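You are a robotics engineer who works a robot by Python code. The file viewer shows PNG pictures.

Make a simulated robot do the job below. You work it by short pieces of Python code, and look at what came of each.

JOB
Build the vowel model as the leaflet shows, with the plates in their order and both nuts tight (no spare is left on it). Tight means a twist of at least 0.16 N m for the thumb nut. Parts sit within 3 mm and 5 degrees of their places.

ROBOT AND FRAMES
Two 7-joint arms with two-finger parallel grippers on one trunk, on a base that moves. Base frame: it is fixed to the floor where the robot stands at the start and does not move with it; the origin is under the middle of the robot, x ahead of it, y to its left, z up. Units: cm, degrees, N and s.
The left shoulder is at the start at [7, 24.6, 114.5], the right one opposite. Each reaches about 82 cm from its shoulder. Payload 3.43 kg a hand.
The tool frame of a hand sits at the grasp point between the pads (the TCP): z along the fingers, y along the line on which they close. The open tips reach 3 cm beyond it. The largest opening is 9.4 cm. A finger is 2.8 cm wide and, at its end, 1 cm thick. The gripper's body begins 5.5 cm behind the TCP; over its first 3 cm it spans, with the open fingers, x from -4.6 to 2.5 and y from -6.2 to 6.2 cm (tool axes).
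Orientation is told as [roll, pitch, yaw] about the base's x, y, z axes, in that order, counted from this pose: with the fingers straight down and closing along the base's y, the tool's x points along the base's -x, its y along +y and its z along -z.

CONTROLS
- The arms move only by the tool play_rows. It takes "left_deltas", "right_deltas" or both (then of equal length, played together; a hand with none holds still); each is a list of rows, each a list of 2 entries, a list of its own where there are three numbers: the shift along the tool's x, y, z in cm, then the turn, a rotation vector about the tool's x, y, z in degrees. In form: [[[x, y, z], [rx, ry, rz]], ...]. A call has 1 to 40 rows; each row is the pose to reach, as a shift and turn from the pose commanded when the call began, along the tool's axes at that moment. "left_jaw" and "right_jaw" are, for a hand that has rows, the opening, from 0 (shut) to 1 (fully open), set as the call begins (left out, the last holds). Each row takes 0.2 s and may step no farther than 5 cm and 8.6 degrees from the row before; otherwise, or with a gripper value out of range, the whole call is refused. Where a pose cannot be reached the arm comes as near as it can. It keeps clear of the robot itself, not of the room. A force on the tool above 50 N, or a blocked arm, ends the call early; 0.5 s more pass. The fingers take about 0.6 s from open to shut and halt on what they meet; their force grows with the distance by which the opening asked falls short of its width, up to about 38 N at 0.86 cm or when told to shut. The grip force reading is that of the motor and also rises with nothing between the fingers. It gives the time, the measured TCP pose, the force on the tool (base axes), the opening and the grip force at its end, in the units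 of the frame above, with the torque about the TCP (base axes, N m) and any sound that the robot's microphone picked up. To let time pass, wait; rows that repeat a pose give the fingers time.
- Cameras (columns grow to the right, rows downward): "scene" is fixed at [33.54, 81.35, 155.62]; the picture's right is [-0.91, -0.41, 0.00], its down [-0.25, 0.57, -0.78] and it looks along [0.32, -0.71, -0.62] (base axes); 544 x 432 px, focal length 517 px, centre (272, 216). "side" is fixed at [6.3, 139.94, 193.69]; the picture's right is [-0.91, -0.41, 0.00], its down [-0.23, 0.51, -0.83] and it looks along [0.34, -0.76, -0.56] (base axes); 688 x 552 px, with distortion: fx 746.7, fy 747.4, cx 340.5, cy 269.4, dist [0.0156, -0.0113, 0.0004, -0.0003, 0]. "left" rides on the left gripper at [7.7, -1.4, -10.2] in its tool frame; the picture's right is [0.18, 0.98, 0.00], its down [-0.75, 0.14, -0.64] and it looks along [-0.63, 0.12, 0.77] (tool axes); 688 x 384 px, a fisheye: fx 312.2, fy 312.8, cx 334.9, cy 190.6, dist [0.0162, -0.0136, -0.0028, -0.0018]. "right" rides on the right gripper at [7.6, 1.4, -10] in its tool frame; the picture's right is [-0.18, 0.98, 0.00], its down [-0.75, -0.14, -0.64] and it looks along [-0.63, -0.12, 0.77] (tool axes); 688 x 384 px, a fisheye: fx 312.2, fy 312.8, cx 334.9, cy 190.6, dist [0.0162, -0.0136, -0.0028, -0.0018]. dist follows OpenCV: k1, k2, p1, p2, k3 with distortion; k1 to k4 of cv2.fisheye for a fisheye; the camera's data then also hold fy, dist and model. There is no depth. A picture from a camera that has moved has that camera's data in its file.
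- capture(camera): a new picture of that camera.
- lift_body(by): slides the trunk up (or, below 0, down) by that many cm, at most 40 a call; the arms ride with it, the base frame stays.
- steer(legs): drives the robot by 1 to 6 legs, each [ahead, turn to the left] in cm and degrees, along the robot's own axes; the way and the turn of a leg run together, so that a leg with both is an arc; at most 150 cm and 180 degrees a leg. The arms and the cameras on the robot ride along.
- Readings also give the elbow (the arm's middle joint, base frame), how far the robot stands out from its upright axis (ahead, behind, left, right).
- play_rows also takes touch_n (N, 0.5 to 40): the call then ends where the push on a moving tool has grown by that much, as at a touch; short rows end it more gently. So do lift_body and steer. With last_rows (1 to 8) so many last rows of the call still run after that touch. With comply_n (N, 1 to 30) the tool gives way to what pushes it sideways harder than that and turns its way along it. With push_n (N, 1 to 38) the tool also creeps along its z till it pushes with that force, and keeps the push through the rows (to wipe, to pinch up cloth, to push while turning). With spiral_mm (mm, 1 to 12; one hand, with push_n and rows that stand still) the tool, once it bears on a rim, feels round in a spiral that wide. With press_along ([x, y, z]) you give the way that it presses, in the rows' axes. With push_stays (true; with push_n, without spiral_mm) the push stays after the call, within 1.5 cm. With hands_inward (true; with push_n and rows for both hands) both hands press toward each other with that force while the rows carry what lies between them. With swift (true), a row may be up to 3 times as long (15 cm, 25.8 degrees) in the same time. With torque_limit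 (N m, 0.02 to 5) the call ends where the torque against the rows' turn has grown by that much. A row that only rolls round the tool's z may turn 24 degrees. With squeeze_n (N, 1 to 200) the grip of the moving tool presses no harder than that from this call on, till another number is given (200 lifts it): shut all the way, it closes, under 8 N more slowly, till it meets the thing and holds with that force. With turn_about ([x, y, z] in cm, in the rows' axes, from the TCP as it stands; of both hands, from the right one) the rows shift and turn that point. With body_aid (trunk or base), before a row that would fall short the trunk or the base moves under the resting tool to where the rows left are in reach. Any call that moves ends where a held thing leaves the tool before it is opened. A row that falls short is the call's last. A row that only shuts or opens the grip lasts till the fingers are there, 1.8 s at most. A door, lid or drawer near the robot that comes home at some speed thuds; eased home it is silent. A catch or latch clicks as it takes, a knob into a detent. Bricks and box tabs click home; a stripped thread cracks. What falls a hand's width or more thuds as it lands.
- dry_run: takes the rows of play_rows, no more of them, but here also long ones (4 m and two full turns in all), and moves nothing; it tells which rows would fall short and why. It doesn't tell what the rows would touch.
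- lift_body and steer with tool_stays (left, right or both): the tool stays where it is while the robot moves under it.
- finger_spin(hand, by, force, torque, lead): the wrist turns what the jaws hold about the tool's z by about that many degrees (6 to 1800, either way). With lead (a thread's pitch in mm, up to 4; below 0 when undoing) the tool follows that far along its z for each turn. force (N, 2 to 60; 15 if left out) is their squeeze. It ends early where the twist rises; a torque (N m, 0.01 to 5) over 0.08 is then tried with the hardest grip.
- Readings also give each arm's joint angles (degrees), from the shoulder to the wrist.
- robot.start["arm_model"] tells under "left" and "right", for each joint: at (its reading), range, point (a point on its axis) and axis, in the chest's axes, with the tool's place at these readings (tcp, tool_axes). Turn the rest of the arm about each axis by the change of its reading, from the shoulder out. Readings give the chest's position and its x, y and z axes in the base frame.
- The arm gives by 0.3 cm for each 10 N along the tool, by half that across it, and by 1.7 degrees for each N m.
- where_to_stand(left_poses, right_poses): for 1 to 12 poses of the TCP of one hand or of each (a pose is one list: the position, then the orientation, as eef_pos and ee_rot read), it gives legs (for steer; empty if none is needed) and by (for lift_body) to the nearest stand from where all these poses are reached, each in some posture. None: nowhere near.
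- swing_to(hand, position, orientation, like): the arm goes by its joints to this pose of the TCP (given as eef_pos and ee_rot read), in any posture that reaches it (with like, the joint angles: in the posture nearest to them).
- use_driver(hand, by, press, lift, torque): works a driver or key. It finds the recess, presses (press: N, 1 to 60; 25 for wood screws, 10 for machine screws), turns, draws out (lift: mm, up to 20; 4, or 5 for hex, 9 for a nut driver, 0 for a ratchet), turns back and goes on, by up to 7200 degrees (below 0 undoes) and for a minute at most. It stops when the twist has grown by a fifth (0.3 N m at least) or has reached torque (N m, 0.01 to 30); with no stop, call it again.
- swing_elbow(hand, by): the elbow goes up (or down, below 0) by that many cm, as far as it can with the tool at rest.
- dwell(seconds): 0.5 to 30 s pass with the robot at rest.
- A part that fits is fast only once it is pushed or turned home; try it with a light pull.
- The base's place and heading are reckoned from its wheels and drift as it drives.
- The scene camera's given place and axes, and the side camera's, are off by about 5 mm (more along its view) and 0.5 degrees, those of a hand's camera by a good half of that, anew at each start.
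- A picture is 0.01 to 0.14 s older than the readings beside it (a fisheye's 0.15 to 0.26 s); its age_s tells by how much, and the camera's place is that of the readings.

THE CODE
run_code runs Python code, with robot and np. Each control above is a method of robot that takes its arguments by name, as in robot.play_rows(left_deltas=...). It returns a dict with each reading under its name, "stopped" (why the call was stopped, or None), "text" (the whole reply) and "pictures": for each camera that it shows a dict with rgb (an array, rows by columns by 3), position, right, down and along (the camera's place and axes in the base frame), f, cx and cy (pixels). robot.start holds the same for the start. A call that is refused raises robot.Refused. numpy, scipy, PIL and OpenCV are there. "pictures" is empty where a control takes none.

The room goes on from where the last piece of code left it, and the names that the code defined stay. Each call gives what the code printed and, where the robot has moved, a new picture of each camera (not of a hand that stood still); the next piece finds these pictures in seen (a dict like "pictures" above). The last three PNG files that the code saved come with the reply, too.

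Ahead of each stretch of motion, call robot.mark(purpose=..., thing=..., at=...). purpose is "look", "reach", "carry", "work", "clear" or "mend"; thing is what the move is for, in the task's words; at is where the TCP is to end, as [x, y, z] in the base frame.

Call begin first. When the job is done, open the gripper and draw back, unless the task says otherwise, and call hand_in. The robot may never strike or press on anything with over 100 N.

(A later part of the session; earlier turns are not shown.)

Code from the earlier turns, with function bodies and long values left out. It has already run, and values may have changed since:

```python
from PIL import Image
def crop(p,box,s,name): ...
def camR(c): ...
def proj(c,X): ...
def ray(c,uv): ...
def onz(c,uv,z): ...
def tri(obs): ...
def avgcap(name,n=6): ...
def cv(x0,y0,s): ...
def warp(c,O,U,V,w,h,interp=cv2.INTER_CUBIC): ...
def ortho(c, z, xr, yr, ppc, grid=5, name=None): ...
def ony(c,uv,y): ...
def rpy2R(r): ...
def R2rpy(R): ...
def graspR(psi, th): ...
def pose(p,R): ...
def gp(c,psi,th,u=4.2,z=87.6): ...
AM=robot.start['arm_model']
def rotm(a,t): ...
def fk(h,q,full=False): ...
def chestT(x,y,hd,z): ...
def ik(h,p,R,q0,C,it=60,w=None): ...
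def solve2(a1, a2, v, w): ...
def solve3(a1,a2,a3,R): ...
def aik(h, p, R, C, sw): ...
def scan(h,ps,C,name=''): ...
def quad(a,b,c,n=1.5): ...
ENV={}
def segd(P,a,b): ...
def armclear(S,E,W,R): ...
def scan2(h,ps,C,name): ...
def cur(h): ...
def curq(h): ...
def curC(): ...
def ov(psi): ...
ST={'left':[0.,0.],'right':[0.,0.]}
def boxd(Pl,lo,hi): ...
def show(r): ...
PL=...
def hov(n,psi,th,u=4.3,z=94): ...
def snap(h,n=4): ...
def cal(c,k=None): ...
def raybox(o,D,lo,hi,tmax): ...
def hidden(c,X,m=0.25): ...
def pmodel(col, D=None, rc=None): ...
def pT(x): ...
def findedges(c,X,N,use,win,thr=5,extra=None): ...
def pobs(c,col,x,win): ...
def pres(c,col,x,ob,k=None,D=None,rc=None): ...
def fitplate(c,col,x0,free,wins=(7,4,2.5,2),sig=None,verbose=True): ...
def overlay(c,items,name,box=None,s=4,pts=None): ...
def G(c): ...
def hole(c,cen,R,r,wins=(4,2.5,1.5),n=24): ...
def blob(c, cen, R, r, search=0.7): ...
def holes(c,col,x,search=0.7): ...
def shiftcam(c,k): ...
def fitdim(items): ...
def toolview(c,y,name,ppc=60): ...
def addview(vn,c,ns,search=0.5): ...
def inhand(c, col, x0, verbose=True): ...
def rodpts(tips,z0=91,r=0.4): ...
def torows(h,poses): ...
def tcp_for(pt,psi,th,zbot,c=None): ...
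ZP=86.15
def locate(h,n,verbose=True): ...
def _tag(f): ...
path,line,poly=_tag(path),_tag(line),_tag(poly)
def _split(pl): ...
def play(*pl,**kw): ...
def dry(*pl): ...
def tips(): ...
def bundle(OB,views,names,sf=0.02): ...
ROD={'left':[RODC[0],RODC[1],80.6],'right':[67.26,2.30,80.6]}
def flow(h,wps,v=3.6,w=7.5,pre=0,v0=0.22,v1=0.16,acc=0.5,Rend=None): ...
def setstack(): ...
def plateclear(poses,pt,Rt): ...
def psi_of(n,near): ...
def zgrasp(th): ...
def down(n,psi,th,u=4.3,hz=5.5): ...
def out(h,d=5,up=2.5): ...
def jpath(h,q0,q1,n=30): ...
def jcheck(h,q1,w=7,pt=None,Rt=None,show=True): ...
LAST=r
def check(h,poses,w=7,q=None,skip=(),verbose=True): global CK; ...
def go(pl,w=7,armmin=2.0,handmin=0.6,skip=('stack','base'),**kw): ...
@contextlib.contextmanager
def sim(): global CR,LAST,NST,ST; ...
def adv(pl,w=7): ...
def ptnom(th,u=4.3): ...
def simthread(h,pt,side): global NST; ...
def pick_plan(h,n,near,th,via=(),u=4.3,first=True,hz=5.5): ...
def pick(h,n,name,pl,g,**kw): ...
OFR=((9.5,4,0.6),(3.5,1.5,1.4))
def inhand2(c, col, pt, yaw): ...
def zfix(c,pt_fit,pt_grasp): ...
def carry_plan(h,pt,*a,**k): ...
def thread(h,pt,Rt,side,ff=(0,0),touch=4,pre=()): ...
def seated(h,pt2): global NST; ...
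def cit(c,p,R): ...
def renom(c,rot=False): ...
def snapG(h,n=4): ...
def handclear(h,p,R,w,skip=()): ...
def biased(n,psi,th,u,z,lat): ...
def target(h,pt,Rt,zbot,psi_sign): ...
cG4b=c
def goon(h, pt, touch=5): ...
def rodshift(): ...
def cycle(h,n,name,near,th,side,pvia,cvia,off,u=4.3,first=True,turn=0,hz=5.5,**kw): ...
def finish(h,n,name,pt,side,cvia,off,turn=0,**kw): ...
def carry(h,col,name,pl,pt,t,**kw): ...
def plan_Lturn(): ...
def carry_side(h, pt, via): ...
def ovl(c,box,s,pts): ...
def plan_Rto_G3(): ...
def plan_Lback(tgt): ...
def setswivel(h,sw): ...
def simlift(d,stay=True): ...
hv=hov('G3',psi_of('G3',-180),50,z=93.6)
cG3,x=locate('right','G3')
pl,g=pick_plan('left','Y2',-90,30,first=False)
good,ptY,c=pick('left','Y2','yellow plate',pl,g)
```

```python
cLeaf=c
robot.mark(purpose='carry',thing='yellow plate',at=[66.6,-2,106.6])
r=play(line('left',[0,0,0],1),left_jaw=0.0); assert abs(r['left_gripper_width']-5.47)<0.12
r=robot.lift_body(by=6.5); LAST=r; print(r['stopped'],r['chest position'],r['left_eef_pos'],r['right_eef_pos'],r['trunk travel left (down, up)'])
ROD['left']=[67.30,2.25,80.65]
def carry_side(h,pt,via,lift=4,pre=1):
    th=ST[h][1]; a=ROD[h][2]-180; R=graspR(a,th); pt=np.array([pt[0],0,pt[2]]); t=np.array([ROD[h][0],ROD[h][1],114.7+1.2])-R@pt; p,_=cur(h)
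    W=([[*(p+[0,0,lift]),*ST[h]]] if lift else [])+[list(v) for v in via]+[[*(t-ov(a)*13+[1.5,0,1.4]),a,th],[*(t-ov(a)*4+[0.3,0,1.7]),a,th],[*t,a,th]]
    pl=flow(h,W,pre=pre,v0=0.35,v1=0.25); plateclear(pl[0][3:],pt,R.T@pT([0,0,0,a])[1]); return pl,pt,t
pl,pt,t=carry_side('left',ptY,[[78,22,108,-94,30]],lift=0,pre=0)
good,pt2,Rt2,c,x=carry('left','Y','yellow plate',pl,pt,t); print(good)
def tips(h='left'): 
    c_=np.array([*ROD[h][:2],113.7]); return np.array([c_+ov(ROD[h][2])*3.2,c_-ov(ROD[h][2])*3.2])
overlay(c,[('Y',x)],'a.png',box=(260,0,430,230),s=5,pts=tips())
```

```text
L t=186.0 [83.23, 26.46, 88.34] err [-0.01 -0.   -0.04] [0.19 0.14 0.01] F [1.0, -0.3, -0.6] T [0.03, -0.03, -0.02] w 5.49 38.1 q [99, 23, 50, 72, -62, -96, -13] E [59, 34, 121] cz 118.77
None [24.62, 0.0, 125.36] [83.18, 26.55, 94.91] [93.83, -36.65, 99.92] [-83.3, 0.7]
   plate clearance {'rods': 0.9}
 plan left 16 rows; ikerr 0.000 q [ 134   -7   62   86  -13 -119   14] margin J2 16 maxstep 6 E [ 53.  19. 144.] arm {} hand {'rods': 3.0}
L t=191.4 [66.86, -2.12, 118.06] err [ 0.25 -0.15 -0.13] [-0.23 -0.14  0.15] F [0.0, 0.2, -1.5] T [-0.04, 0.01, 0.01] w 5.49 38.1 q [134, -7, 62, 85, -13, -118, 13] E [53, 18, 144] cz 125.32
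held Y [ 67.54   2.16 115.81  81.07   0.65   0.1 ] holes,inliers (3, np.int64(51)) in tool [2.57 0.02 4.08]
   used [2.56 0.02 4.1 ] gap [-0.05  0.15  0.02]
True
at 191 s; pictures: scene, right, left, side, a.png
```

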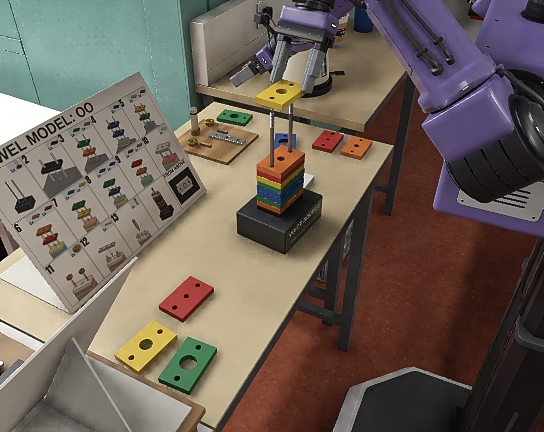

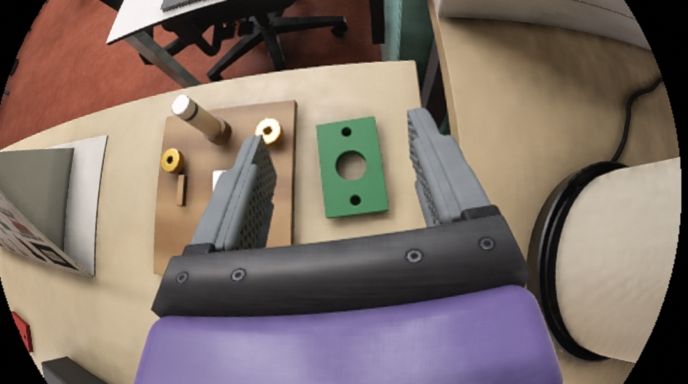

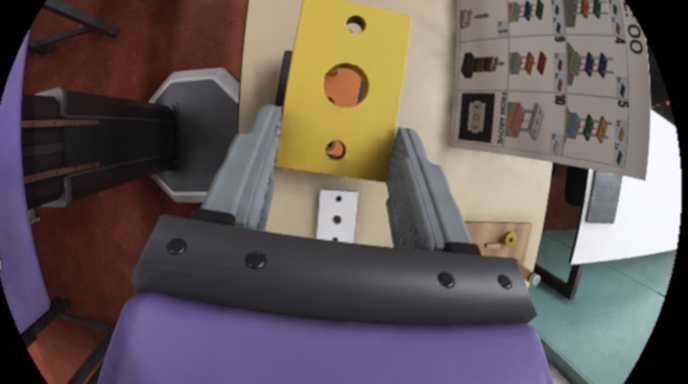

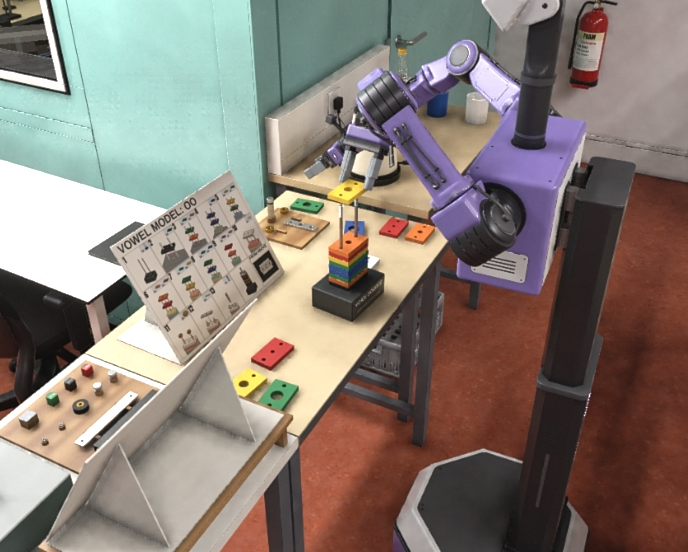

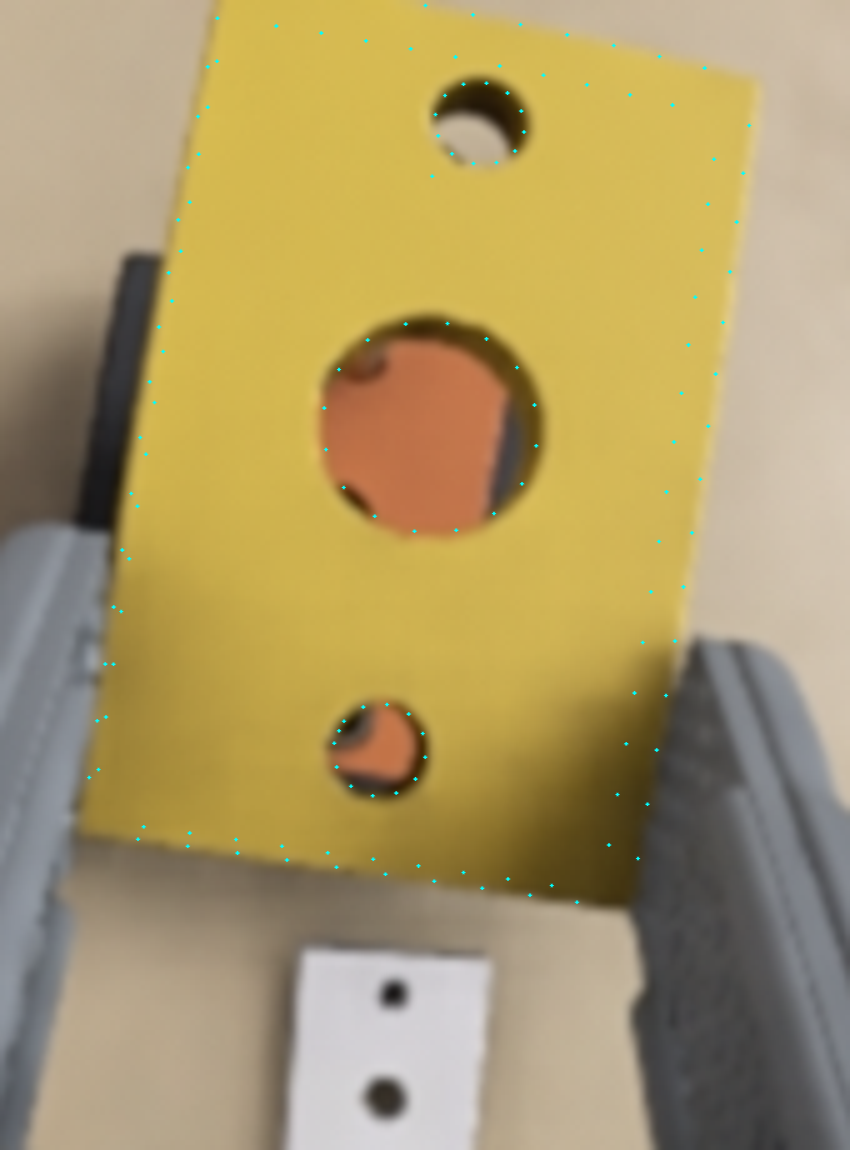

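```python
a5=cv(260,0,5); cc=cal(c)
print('W holes',onz(cc,[a5(393,994),a5(386,1098)],ZP).round(2),'map',(np.array([*PL['W'][:2],0])+3.21*ov(PL['W'][2])).round(2),np.round(PL['W'],2))
print('far rod foot',onz(cc,[a5(363,358)],102.0).round(2),tips()[0].round(2))
def ring(c_,r,z,n=16): return np.array([[c_[0]+r*np.cos(a),c_[1]+r*np.sin(a),z] for a in np.arange(n)*2*np.pi/n])
T=tips(); pts=np.r_[ring(T[1],0.4,112.8),T[1:],ring(T[0],0.45,102.0),ring(T[1],0.45,102),ring((T[0]+T[1])/2,0.75,102)]
im1=overlay(c,[],None,box=(315,55,365,165),s=10,pts=pts); im2=np.array(Image.fromarray(c['rgb']).crop((315,55,365,165)).resize((500,1100),Image.BICUBIC))
Image.fromarray(np.hstack([im1,im2])).save('a.png')
```

```text
W holes [[ 70.17  -9.75  86.15]
 [ 69.97 -12.92  86.15]] map [70.09 -9.79  0.  ] [ 69.83 -12.98  85.35]
far rod foot [[ 68.     5.59 102.  ]] [ 67.82   5.41 113.7 ]
at 191 s; pictures: a.png
```

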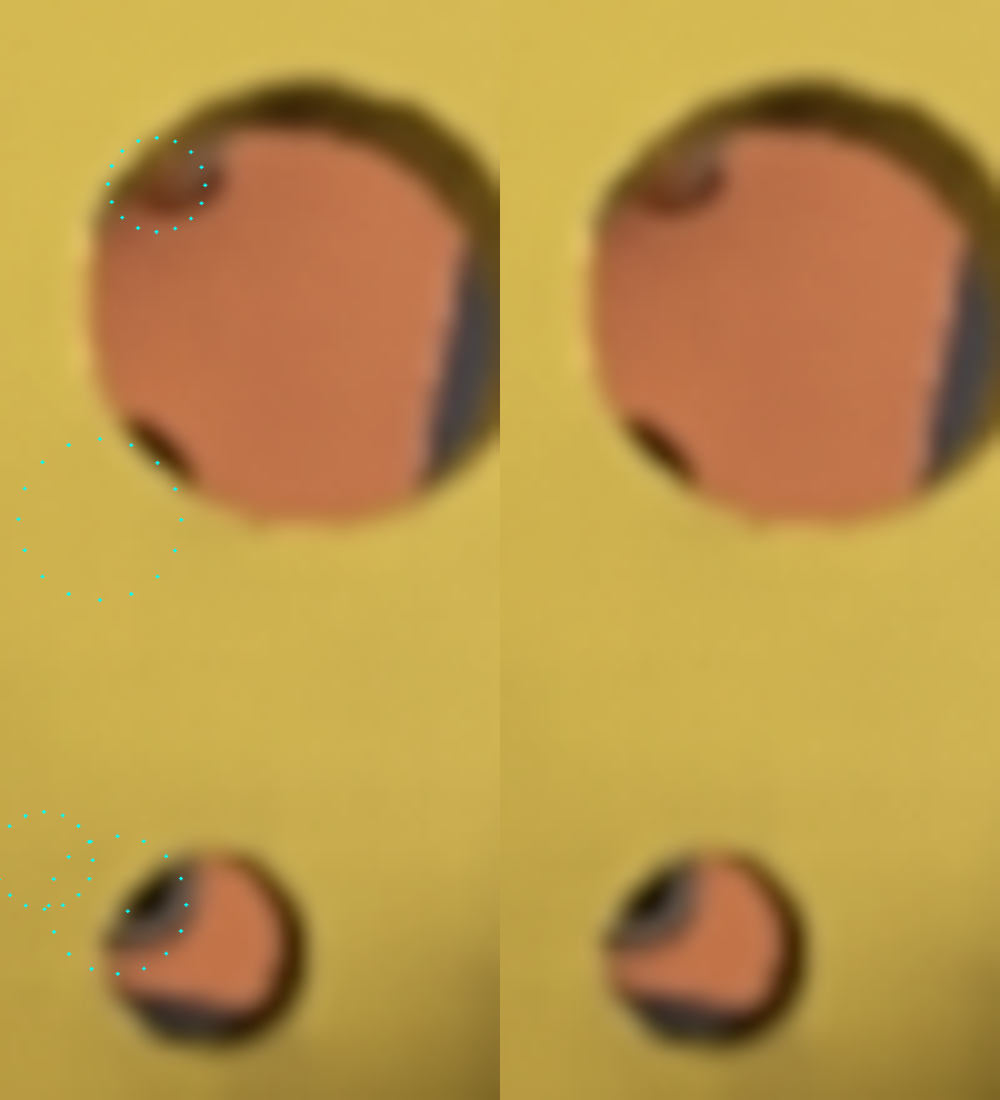

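```python
ROD['left']=[67.41,2.37,80.7]
ok=thread('left',pt2,Rt2,1,touch=5)
if ok: seated('left',pt2)
```

```text
plan left 22 rows; ikerr 0.000 q [ 121  -11   56   88  -30 -103   14] margin J2 12 maxstep 1 E [ 57.  17. 138.] arm {'rods': 2.7} hand {'rods': 1.5, 'stack': 0.1}
L t=197.7 [66.72, -1.8, 105.36] err [0.03 0.04 0.24] [ 0.1  -0.02  0.18] F [0.5, 0.8, 0.4] T [0.09, 0.04, -0.04] w 5.49 38.0 q [121, -10, 56, 88, -30, -104, 14] E [56, 17, 138] cz 125.13
   ! ["stopped in row 22 (left hand): the force on the tool changed by as much as was asked; the commanded pose now lies on the row's line, as far along as the tool got"]
   plate bottom 101.89 (expected 102.00), centre [67.43  2.42]
stack 10 [67.42  2.39 80.7 ]
at 198 s; pictures: scene, left, side
```

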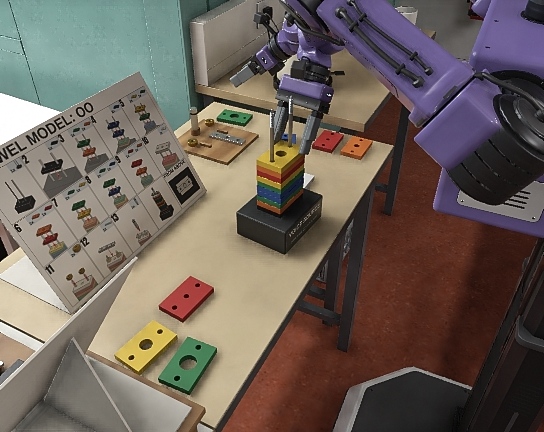

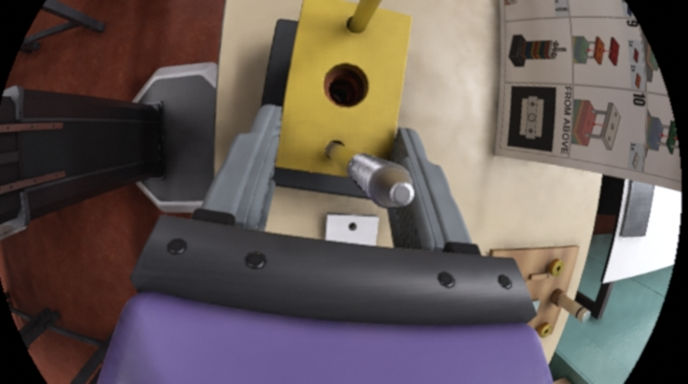

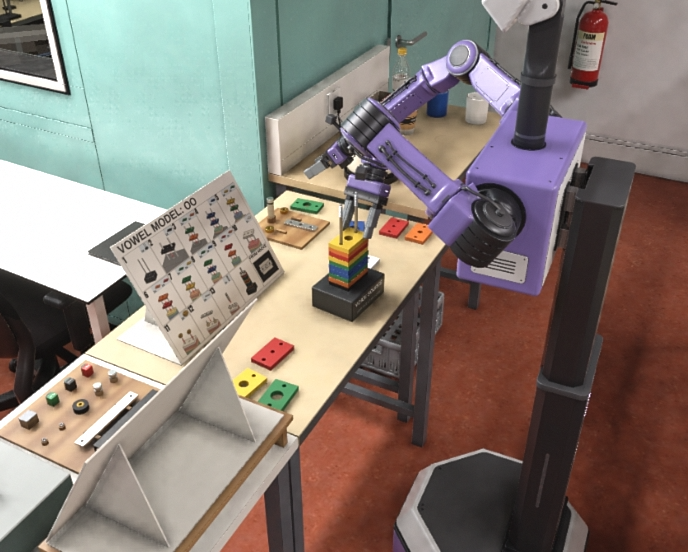

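```python
def plan_Lback(tgt):
    p,_=cur('left'); s=ST['left']; o=ov(s[0])
    return flow('left',[[*(p+o*0.4+[0,0,3.5]),*s],[*np.r_[(p+o*0.4)[:2],114.0],*s],[67.6,6,116.8,-98,s[1]],[68,19,114,-93,s[1]],tgt],pre=1)
pl=plan_Lback([66.8,33,101,-90.3,30])
robot.mark(purpose='clear',thing='yellow plate',at=[66.8,33,101])
r=go(pl,left_jaw=0.76,handmin=1.0)
c,x=locate('right','G3')
cycle('right','G3','green plate',-180,50,1,[],[[84,-27,103,-150,50]],((9.5,5,0.6),(3.5,1.5,1.4)),first=False)
```

```text
plan left 19 rows; ikerr 0.000 q [ 126   52   36  121  -67 -102    4] margin J2 13 maxstep 6 E [ 49.  46. 134.] arm {'rods': 2.7} hand {'rods': 1.5, 'stack': 0.7}
L t=202.2 [66.6, 33.0, 100.9] err [-0.2  0.  -0.1] [-0.1  -0.09  0.05] F [-1.0, 0.2, 0.0] T [-0.01, 0.02, 0.01] w 7.21 0.0 q [126, 52, 36, 122, -67, -102, 4] E [49, 46, 135] cz 125.29
G3 map [ 97.93 -36.19  86.15   2.37] edges [ 97.93 -36.19  86.15   2.5 ] holes [ 97.93 -36.18  86.15   2.53] S 6.44
 plan right 7 rows; ikerr 0.000 q [ 90  40  41  68   3  14 114] margin J1 55 maxstep 7 E [ 55. -42. 123.] arm {'rtable': 6.7} hand {'rtable': 3.2}
R t=204.2 [93.58, -36.47, 88.08] err [-0.05 -0.1  -0.07] [0.06 0.1  0.26] F [0.5, -0.1, 0.1] T [0.01, 0.02, 0.01] w 7.18 0.1 q [89, 41, 42, 68, 4, 14, 112] E [55, -42, 123] cz 125.29
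plate G [ 97.9  -36.24  86.2    2.56   0.53   0.09] bias 0.04 holes [-1, 0, 1] n 47 cost 1.6 in tool [1.34 0.06 4.58]
   plate clearance {'rods': 1.1}
 plan right 20 rows; ikerr 0.000 q [152  33  34 125  17 -26 110] margin J1 13 maxstep 8 E [ 45. -39. 146.] arm {'rtable': 6.6} hand {'rtable': 3.5, 'rods': 3.0}
R t=208.9 [66.65, -2.05, 118.11] err [ 0.04 -0.03  0.09] [-0.01 -0.06 -0.18] F [-0.8, 0.4, -0.6] T [-0.06, 0.04, -0.01] w 5.44 38.2 q [151, 34, 34, 125, 14, -26, 112] E [45, -39, 146] cz 125.31
held G [ 67.41   2.2  116.26  79.95   0.43  -0.17] holes,inliers (3, np.int64(67)) in tool [ 1.34 -0.04  4.58]
   used [ 1.34 -0.04  4.58] gap [ 0.15 -0.12  0.12]
 plan right 21 rows; ikerr 0.000 q [128  36  37 124   6 -11  95] margin J4 18 maxstep 1 E [ 52. -40. 139.] arm {'rods': 5.7} hand {'rods': 2.7, 'stack': 0.1}
R t=214.6 [66.56, -1.94, 106.41] err [-0.04  0.08  0.44] [-0.01 -0.06 -0.16] F [1.1, -1.5, 1.7] T [0.0, 0.01, -0.07] w 5.44 38.5 q [129, 35, 36, 124, 8, -11, 94] E [52, -40, 139] cz 125.38
   ! ["stopped in row 21 (right hand): the force on the tool changed by as much as was asked; the commanded pose now lies on the row's line, as far along as the tool got"]
   plate bottom 103.29 (expected 103.20), centre [67.22  2.38]
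stack 11 [67.23  2.33 80.7 ]
at 215 s; pictures: scene, right, left, side
```

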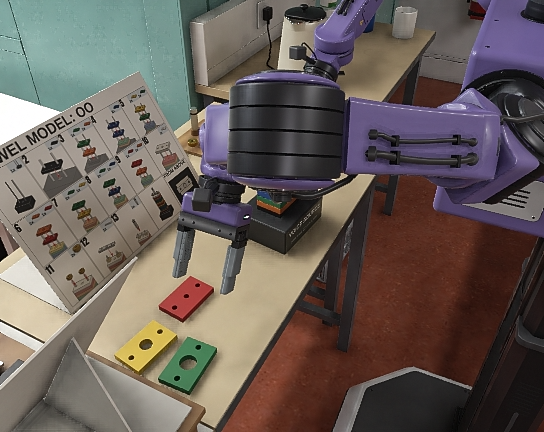

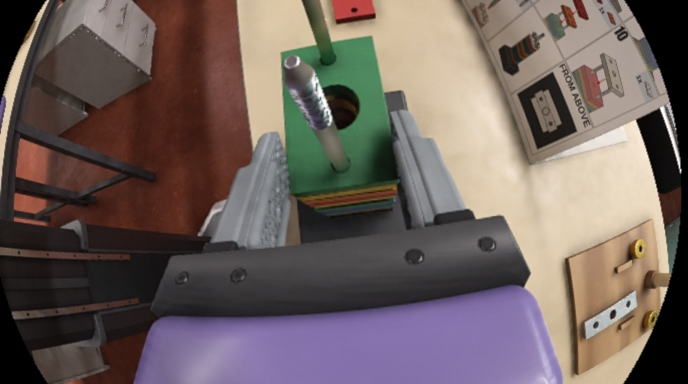

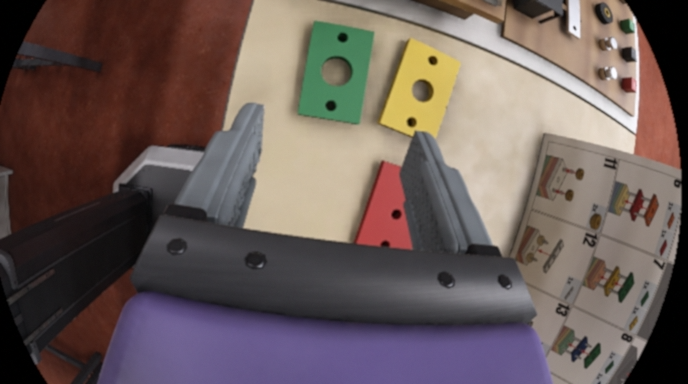

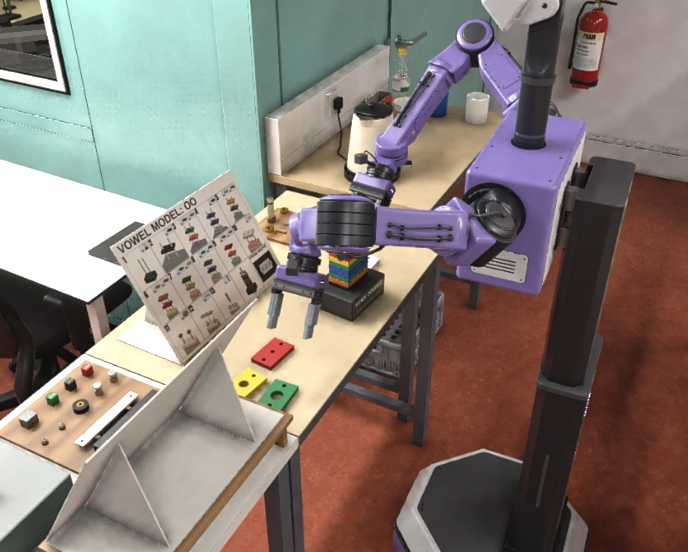

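```python
ROD['right']=[67.26,2.29,80.7]
cycle('right','B3','blue plate',-70,28,1,[[75,-22,104,-80,32]],[[77,-24,104,-82,28]],OFR)
```

```text
plan right 18 rows; ikerr 0.000 q [ 95  32  27  53   9 -75  74] margin J4 15 maxstep 9 E [ 57. -39. 125.] arm {'kettle': 3.5, 'rods': 5.7} hand {'rods': 3.2, 'stack': 0.6}
R t=219.1 [80.86, -32.91, 88.46] err [0.05 0.02 0.  ] [-0.09  0.25  0.04] F [-0.2, -0.1, 0.0] T [0.0, 0.01, -0.01] w 7.18 0.1 q [95, 32, 27, 52, 11, -76, 74] E [57, -39, 125] cz 125.36
plate B [ 79.3  -28.91  86.35 109.95   0.22   0.69] bias 0.03 holes [-1, 0, 1] n 47 cost 0.9 in tool [ 2.74 -0.11  3.85]
   plate clearance {'rods': 1.1}
 plan right 18 rows; ikerr 0.000 q [162  12  31 117  17 -42 131] margin J1 6 maxstep 8 E [ 43. -29. 152.] arm {'kettle': 3.6} hand {'rods': 3.1}
R t=223.5 [66.62, -1.86, 118.34] err [-0.04  0.03  0.13] [0.11 0.07 0.05] F [-0.3, -1.1, -0.3] T [-0.05, -0.02, -0.01] w 5.47 38.0 q [162, 12, 31, 117, 18, -43, 130] E [42, -29, 152] cz 125.44
held B [ 67.24   2.36 116.27  81.37   0.28   0.84] holes,inliers (3, np.int64(54)) in tool [ 2.77 -0.09  3.87]
   used [ 2.77 -0.09  3.87] gap [ 0.06 -0.01  0.07]
 plan right 19 rows; ikerr 0.000 q [147   9  30 120  12 -23 119] margin J1 8 maxstep 1 E [ 49. -28. 148.] arm {'rods': 3.2} hand {'rods': 1.4, 'stack': 0.0}
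R t=228.7 [66.6, -2.13, 107.8] err [-0.03 -0.2   0.44] [ 0.23  0.14 -0.01] F [1.3, 2.8, 1.6] T [0.06, -0.06, -0.04] w 5.47 38.1 q [148, 10, 30, 120, 12, -24, 119] E [49, -28, 148] cz 125.39
   ! ["stopped in row 19 (right hand): the force on the tool changed by as much as was asked; the commanded pose now lies on the row's line, as far along as the tool got"]
   plate bottom 104.50 (expected 104.40), centre [67.22  2.1 ]
stack 12 [67.24  2.21 80.7 ]
at 229 s; pictures: scene, right, side
```

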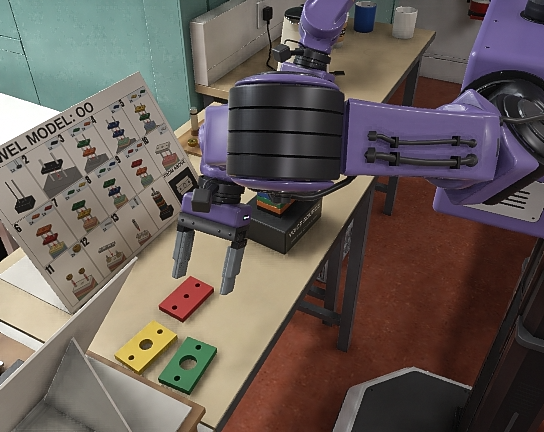

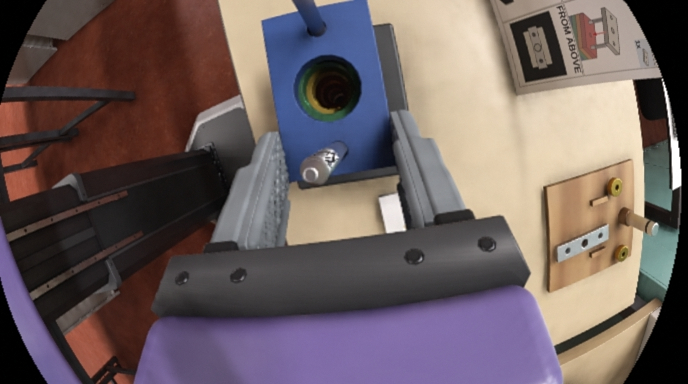

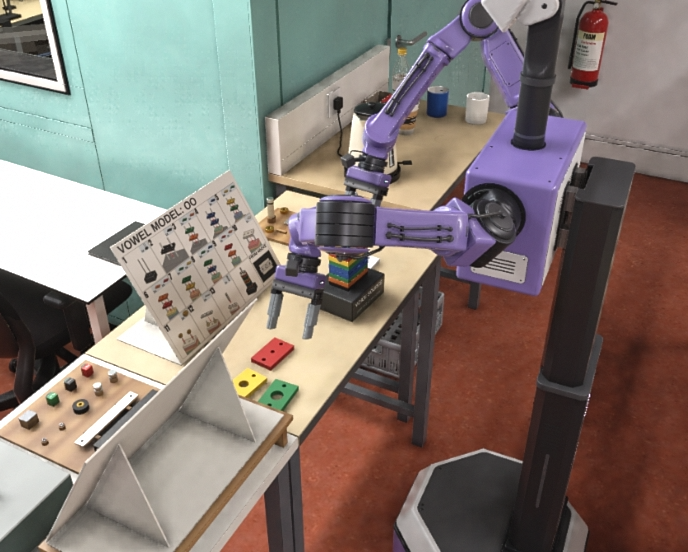

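```python
ROD['right']=[67.28,2.31,80.7]
hv=hov('O3',psi_of('O3',-90),35,u=3.5,z=96)
pl=flow('right',[out('right',4,3),[69,-22,106,-97,32],hv],pre=1)
robot.mark(purpose='clear',thing='blue plate',at=hv[:3])
r=go(pl,right_jaw=0.76,handmin=1.0)
PL['Y3']=(74.9,40.8,79); c,x=locate('left','Y3'); c,x=locate('left','G1')
p,R=pT([*PL['Y3'][:2],ZP,PL['Y3'][2]]); ENV['Y3']=quad(p+R@[-4.4,2.75,0],p+R@[4.4,2.75,0],p+R@[-4.4,2.75,-1.2],0.2); print(ENV['Y3'][[0,-1]].round(2))
overlay(c,[('G',x),('Y',[*PL['Y3'][:2],ZP,PL['Y3'][2]])],'a.png',s=4)
```

```text
plan right 17 rows; ikerr 0.000 q [161  61 -25 111  -6 -51  77] margin J1 9 maxstep 5 E [ 38. -51. 137.] arm {'rods': 3.6} hand {'rods': 1.6, 'stack': 0.7}
R t=233.0 [61.22, -38.09, 95.95] err [ 0.02  0.16 -0.05] [-0.01 -0.16 -0.23] F [0.7, 0.3, 0.0] T [0.04, 0.0, -0.01] w 7.18 0.0 q [160, 60, -24, 112, -4, -50, 76] E [38, -50, 137] cz 125.2
Y3 map [74.9  40.8  86.15 79.  ] edges only [75.   40.46 86.15 79.05]
G1 map [66.75 40.65 86.15 89.7 ] edges [66.84 40.65 86.15 89.5 ] holes [66.85 40.66 86.15 89.44] S 6.38
[[71.47 36.66 86.15]
 [73.14 45.3  84.95]]
at 233 s; pictures: scene, right, side, a.png
```

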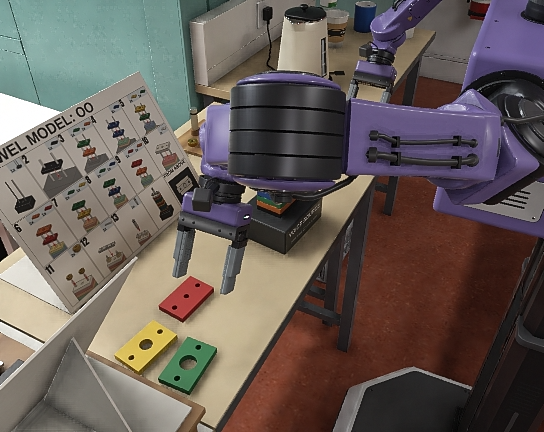

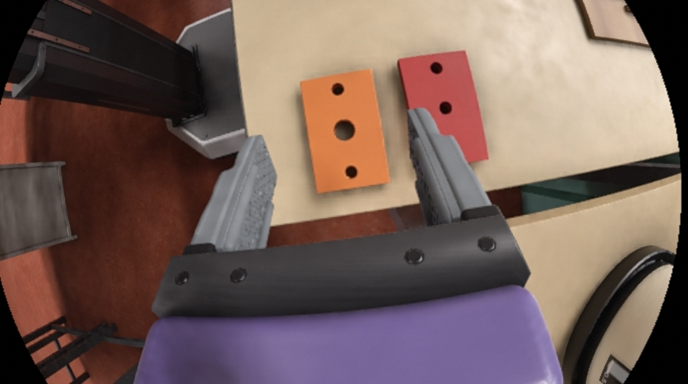

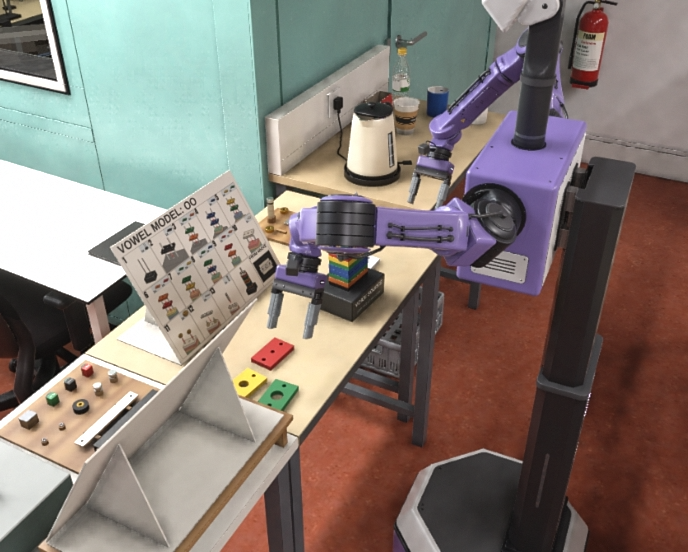

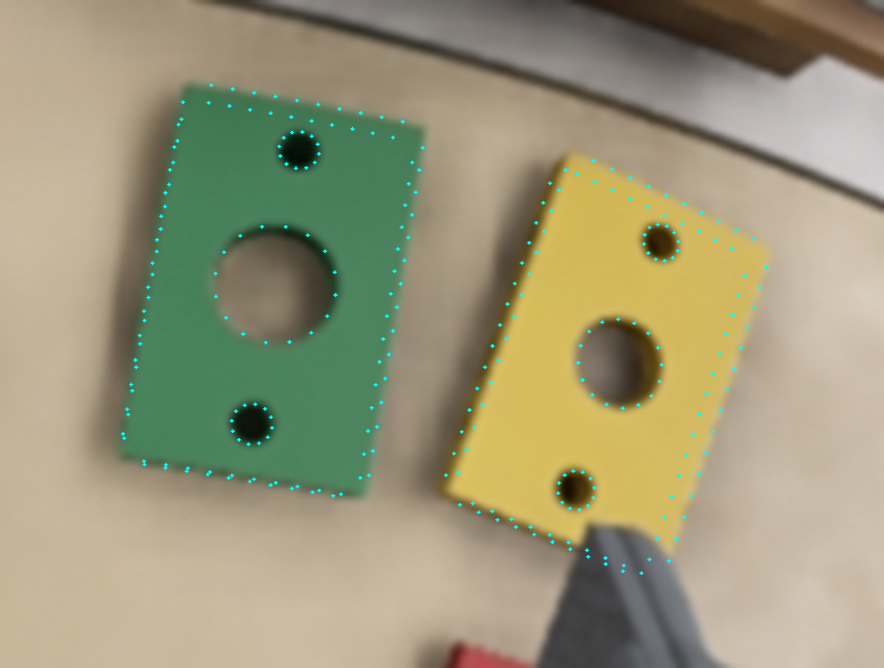

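```python
ENV.pop('Y3'); ps=psi_of('G1',-90); g=hov('G1',ps,30,2.5,zgrasp(30))
robot.mark(purpose='reach',thing='green plate',at=g[:3])
r=go(flow('left',[hov('G1',ps,30,2.8,94.5),hov('G1',ps,30,2.5,90.8)]),w=6.7,left_jaw=0.71)
c,x=locate('left','G1'); ps=psi_of('G1',-90); g=hov('G1',ps,30,2.5,zgrasp(30)); print(np.round(g,2),cur('left')[0].round(2))
r=go(poly('left',[[g[0],g[1],90.3],g[:3]],0.6,R=graspR(ps,30)),w=6.7,touch_n=4)
c=snapG('left'); x,ptG,_=inhand(c,'G',[*PL['G1'][:2],ZP,PL['G1'][2]])
```

```text
plan left 7 rows; ikerr 0.000 q [111  55  33 113 -86 -89  -2] margin J4 22 maxstep 5 E [ 49.  47. 129.] arm {} hand {}
L t=234.9 [66.98, 38.17, 90.75] err [ 0.15  0.01 -0.05] [-0.   -0.17  0.23] F [0.8, 0.3, -0.1] T [0.04, -0.03, -0.01] w 6.68 0.1 q [112, 54, 32, 112, -85, -88, -2] E [50, 47, 130] cz 125.09
G1 map [66.85 40.66 86.15 89.47] edges [66.83 40.64 86.15 89.52] holes [66.84 40.64 86.15 89.58] S 6.36
[ 66.82  38.14  88.45 -90.45  30.  ] [66.97 38.22 90.82]
 plan left 5 rows; ikerr 0.000 q [107  52  33 110 -88 -85  -1] margin J4 32 maxstep 1 E [ 51.  46. 128.] arm {'stand': 6.9} hand {}
L t=236.4 [66.79, 37.96, 88.42] err [-0.03 -0.18 -0.03] [-0.   -0.17  0.15] F [-0.3, -0.3, 0.6] T [0.01, 0.0, 0.0] w 6.68 0.1 q [107, 52, 33, 110, -88, -86, -1] E [51, 46, 128] cz 125.11
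plate G [66.87 40.6  85.99 89.61 -0.19 -0.12] bias 0.02 holes [-1, 0, 1] n 50 cost 0.9 in tool [1.04 0.08 3.49]
at 236 s; pictures: scene, left, side
```

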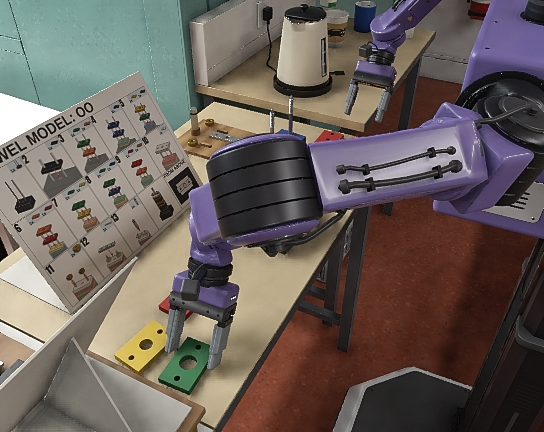

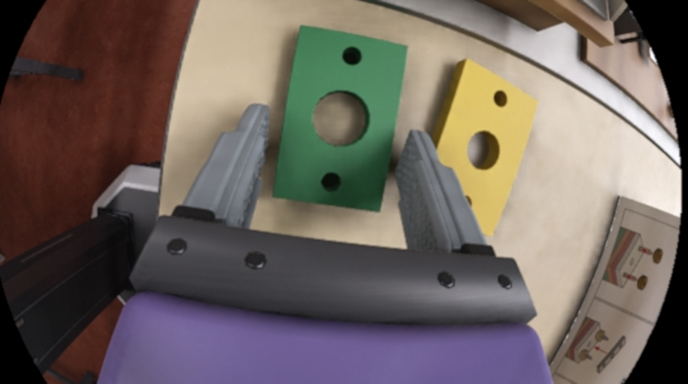

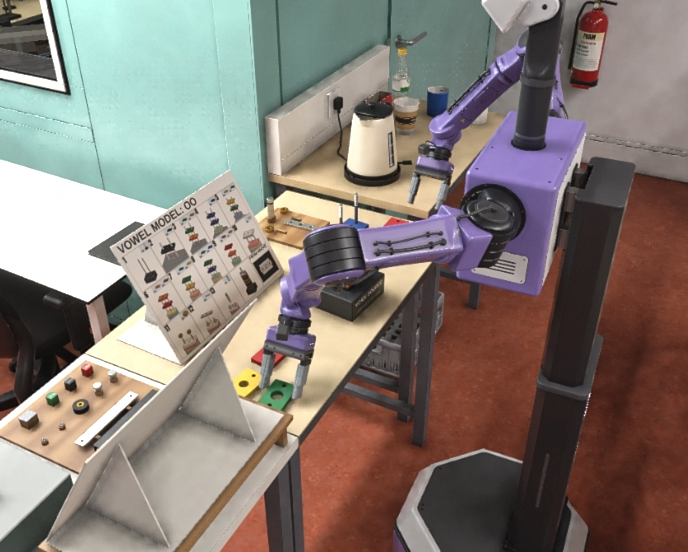

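```python
pl,pt,t=carry_side('left',ptG,[[69,29,107,-94,30]])
good,pt2,Rt2,c,x=carry('left','G','green plate',pl,pt,t); assert good
ok=thread('left',pt2,Rt2,1,touch=5)
if ok: seated('left',pt2)
```

```text
plate clearance {'stand': 4.5, 'rods': 0.9}
 plan left 19 rows; ikerr 0.000 q [ 137   -5   60   88  -13 -116   11] margin J2 18 maxstep 6 E [ 52.  20. 145.] arm {} hand {'rods': 3.1}
L t=241.2 [66.87, -0.15, 118.51] err [-0.12  0.07  0.11] [-0.03 -0.17  0.2 ] F [0.2, -0.5, -0.7] T [0.02, -0.01, 0.03] w 5.51 38.5 q [137, -5, 60, 89, -13, -116, 11] E [52, 19, 145] cz 125.49
held G [ 67.27   2.58 115.9   80.29  -0.11   0.63] holes,inliers (3, np.int64(24)) in tool [1.08 0.03 3.62]
   used [1.1  0.02 3.58] gap [-0.12  0.06 -0.02]
 plan left 17 rows; ikerr 0.000 q [ 127   -8   56   91  -26 -104   12] margin J2 15 maxstep 1 E [ 55.  18. 141.] arm {'rods': 3.0} hand {'rods': 1.0, 'stack': 0.2}
L t=245.6 [67.06, -0.27, 109.08] err [0.09 0.04 0.08] [-0.04 -0.26 -0.27] F [0.1, -0.1, 2.7] T [0.06, -0.03, 0.0] w 5.51 37.5 q [127, -7, 56, 90, -26, -105, 12] E [55, 18, 141] cz 125.31
   plate bottom 105.33 (expected 105.60), centre [67.53  2.43]
stack 13 [67.46  2.4  80.7 ]
at 246 s; pictures: scene, left, side
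```

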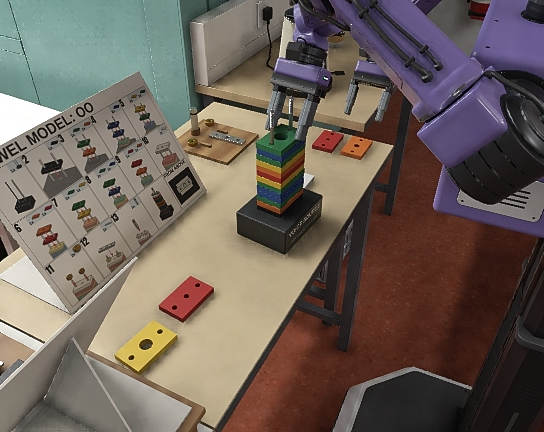

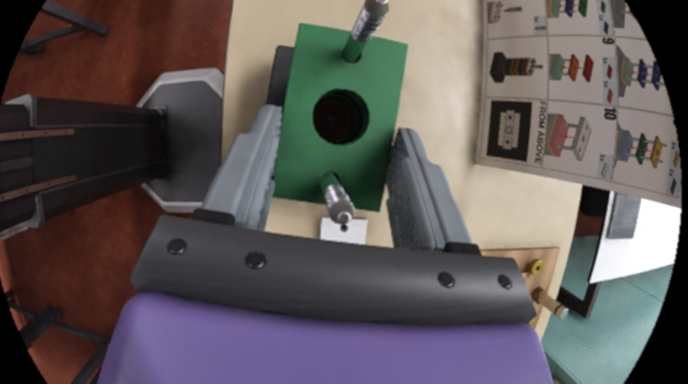

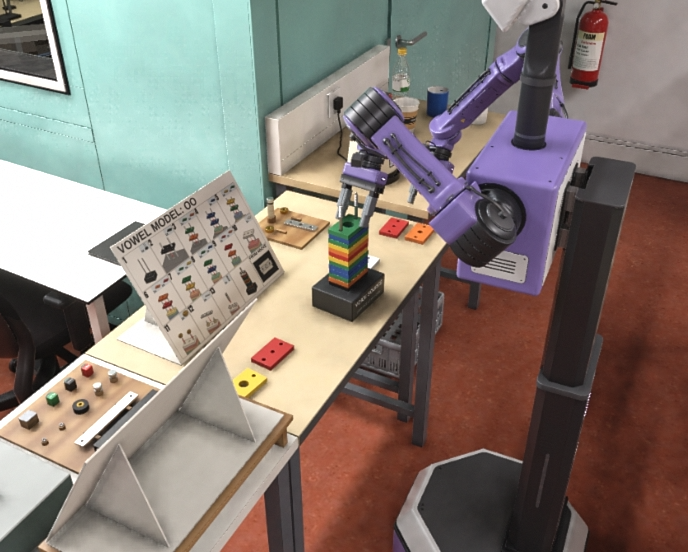

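```python
cTip=snapG('left')
crop(cTip,(300,0,400,240),5,'a.png')
crop(cG4b,(420,0,680,240),5,'b.png'); crop(cG3,(100,40,290,300),5,'c.png')
def scan3(h,p,psi,th,C,name):
    R=graspR(psi,th); S=C[0]+C[1]@np.array(AM[h]['point'][1]); s='%-6s d=%.0f'%(name,np.linalg.norm(np.array(p)-19*R[:,2]-S))
    for sw in (10,40,70,100):
        so=[a for a in aik(h,p,R,C,sw) if a[0][5]<0]
        s+=' | %d: %s'%(sw,max(so,key=lambda a:a[0][0])[0].round().astype(int).tolist() if so else '--')
    print(s)
for C in (chestT(24.5,0,0,125.3),chestT(38,0,0,125.3),chestT(36,-4,-15,125.3)):
    print(C[0])
    for nm,p in (('nut1',[100.3,-17.5,89.5]),('nut2',[102.3,-29.3,89.5]),('rodR',[66.8,-0.9,117]),('rodL',[67.8,5.4,117]),('tube',[67.3,2.3,124])): scan3('right',p,0,0,C,nm)
```

```text
[ 24.5   0.  125.3]
nut1   d=71 | 10: -- | 40: -- | 70: -- | 100: --
nut2   d=73 | 10: -- | 40: -- | 70: -- | 100: --
rodR   d=44 | 10: [158, -4, 37, 102, 7, -68, 61] | 40: [140, 13, 56, 102, -19, -81, 87] | 70: [116, 22, 80, 102, -34, -104, 110] | 100: [90, 21, 107, 102, -35, -136, 133]
rodL   d=48 | 10: [153, -12, 41, 90, 9, -73, 67] | 40: [135, 3, 60, 90, -17, -84, 91] | 70: [114, 10, 82, 90, -33, -105, 111] | 100: [91, 8, 106, 90, -39, -135, 132]
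tube   d=48 | 10: [160, -5, 41, 91, 14, -84, 68] | 40: [142, 9, 62, 91, -9, -94, 91] | 70: [120, 15, 86, 91, -23, -115, 114] | 100: [97, 12, 111, 91, -23, -147, 142]
[ 38.    0.  125.3]
nut1   d=58 | 10: [102, -2, 10, 54, 2, -57, 28] | 40: [96, 11, 37, 54, -31, -64, 44] | 70: [84, 20, 67, 54, -57, -78, 55] | 100: [69, 22, 98, 54, -78, -95, 61]
nut2   d=60 | 10: [98, 9, 9, 45, 5, -62, 17] | 40: [93, 20, 37, 45, -28, -68, 30] | 70: [82, 27, 69, 45, -54, -80, 39] | 100: [68, 28, 103, 45, -77, -94, 45]
rodR   d=34 | 10: -- | 40: [147, 19, 67, 126, -21, -76, 105] | 70: [117, 25, 89, 126, -32, -102, 131] | 100: [87, 20, 112, 126, -27, -139, 160]
rodL   d=39 | 10: [166, -4, 56, 114, 6, -65, 80] | 40: [142, 8, 71, 114, -21, -78, 108] | 70: [115, 12, 90, 114, -33, -103, 132] | 100: [89, 8, 109, 114, -31, -137, 159]
tube   d=39 | 10: -- | 40: [148, 16, 74, 114, -10, -90, 108] | 70: [120, 19, 97, 114, -20, -113, 135] | 100: [94, 11, 117, 114, -11, -151, 170]
[ 36.   -4.  125.3]
nut1   d=67 | 10: -- | 40: -- | 70: -- | 100: --
nut2   d=68 | 10: -- | 40: -- | 70: -- | 100: --
rodR   d=43 | 10: [162, -12, 61, 104, 7, -68, 71] | 40: [139, -2, 75, 104, -19, -80, 97] | 70: [114, 1, 91, 104, -34, -103, 120] | 100: [90, -3, 107, 104, -35, -136, 144]
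rodL   d=48 | 10: [159, -21, 64, 91, 9, -73, 76] | 40: [137, -14, 77, 91, -17, -84, 99] | 70: [114, -11, 92, 91, -33, -105, 120] | 100: [91, -15, 106, 91, -39, -135, 141]
tube   d=48 | 10: [164, -13, 64, 92, 14, -83, 77] | 40: [142, -6, 80, 92, -9, -94, 100] | 70: [119, -5, 98, 92, -23, -115, 123] | 100: [97, -12, 114, 92, -22, -148, 151]
at 246 s; pictures: a.png, b.png, c.png
```

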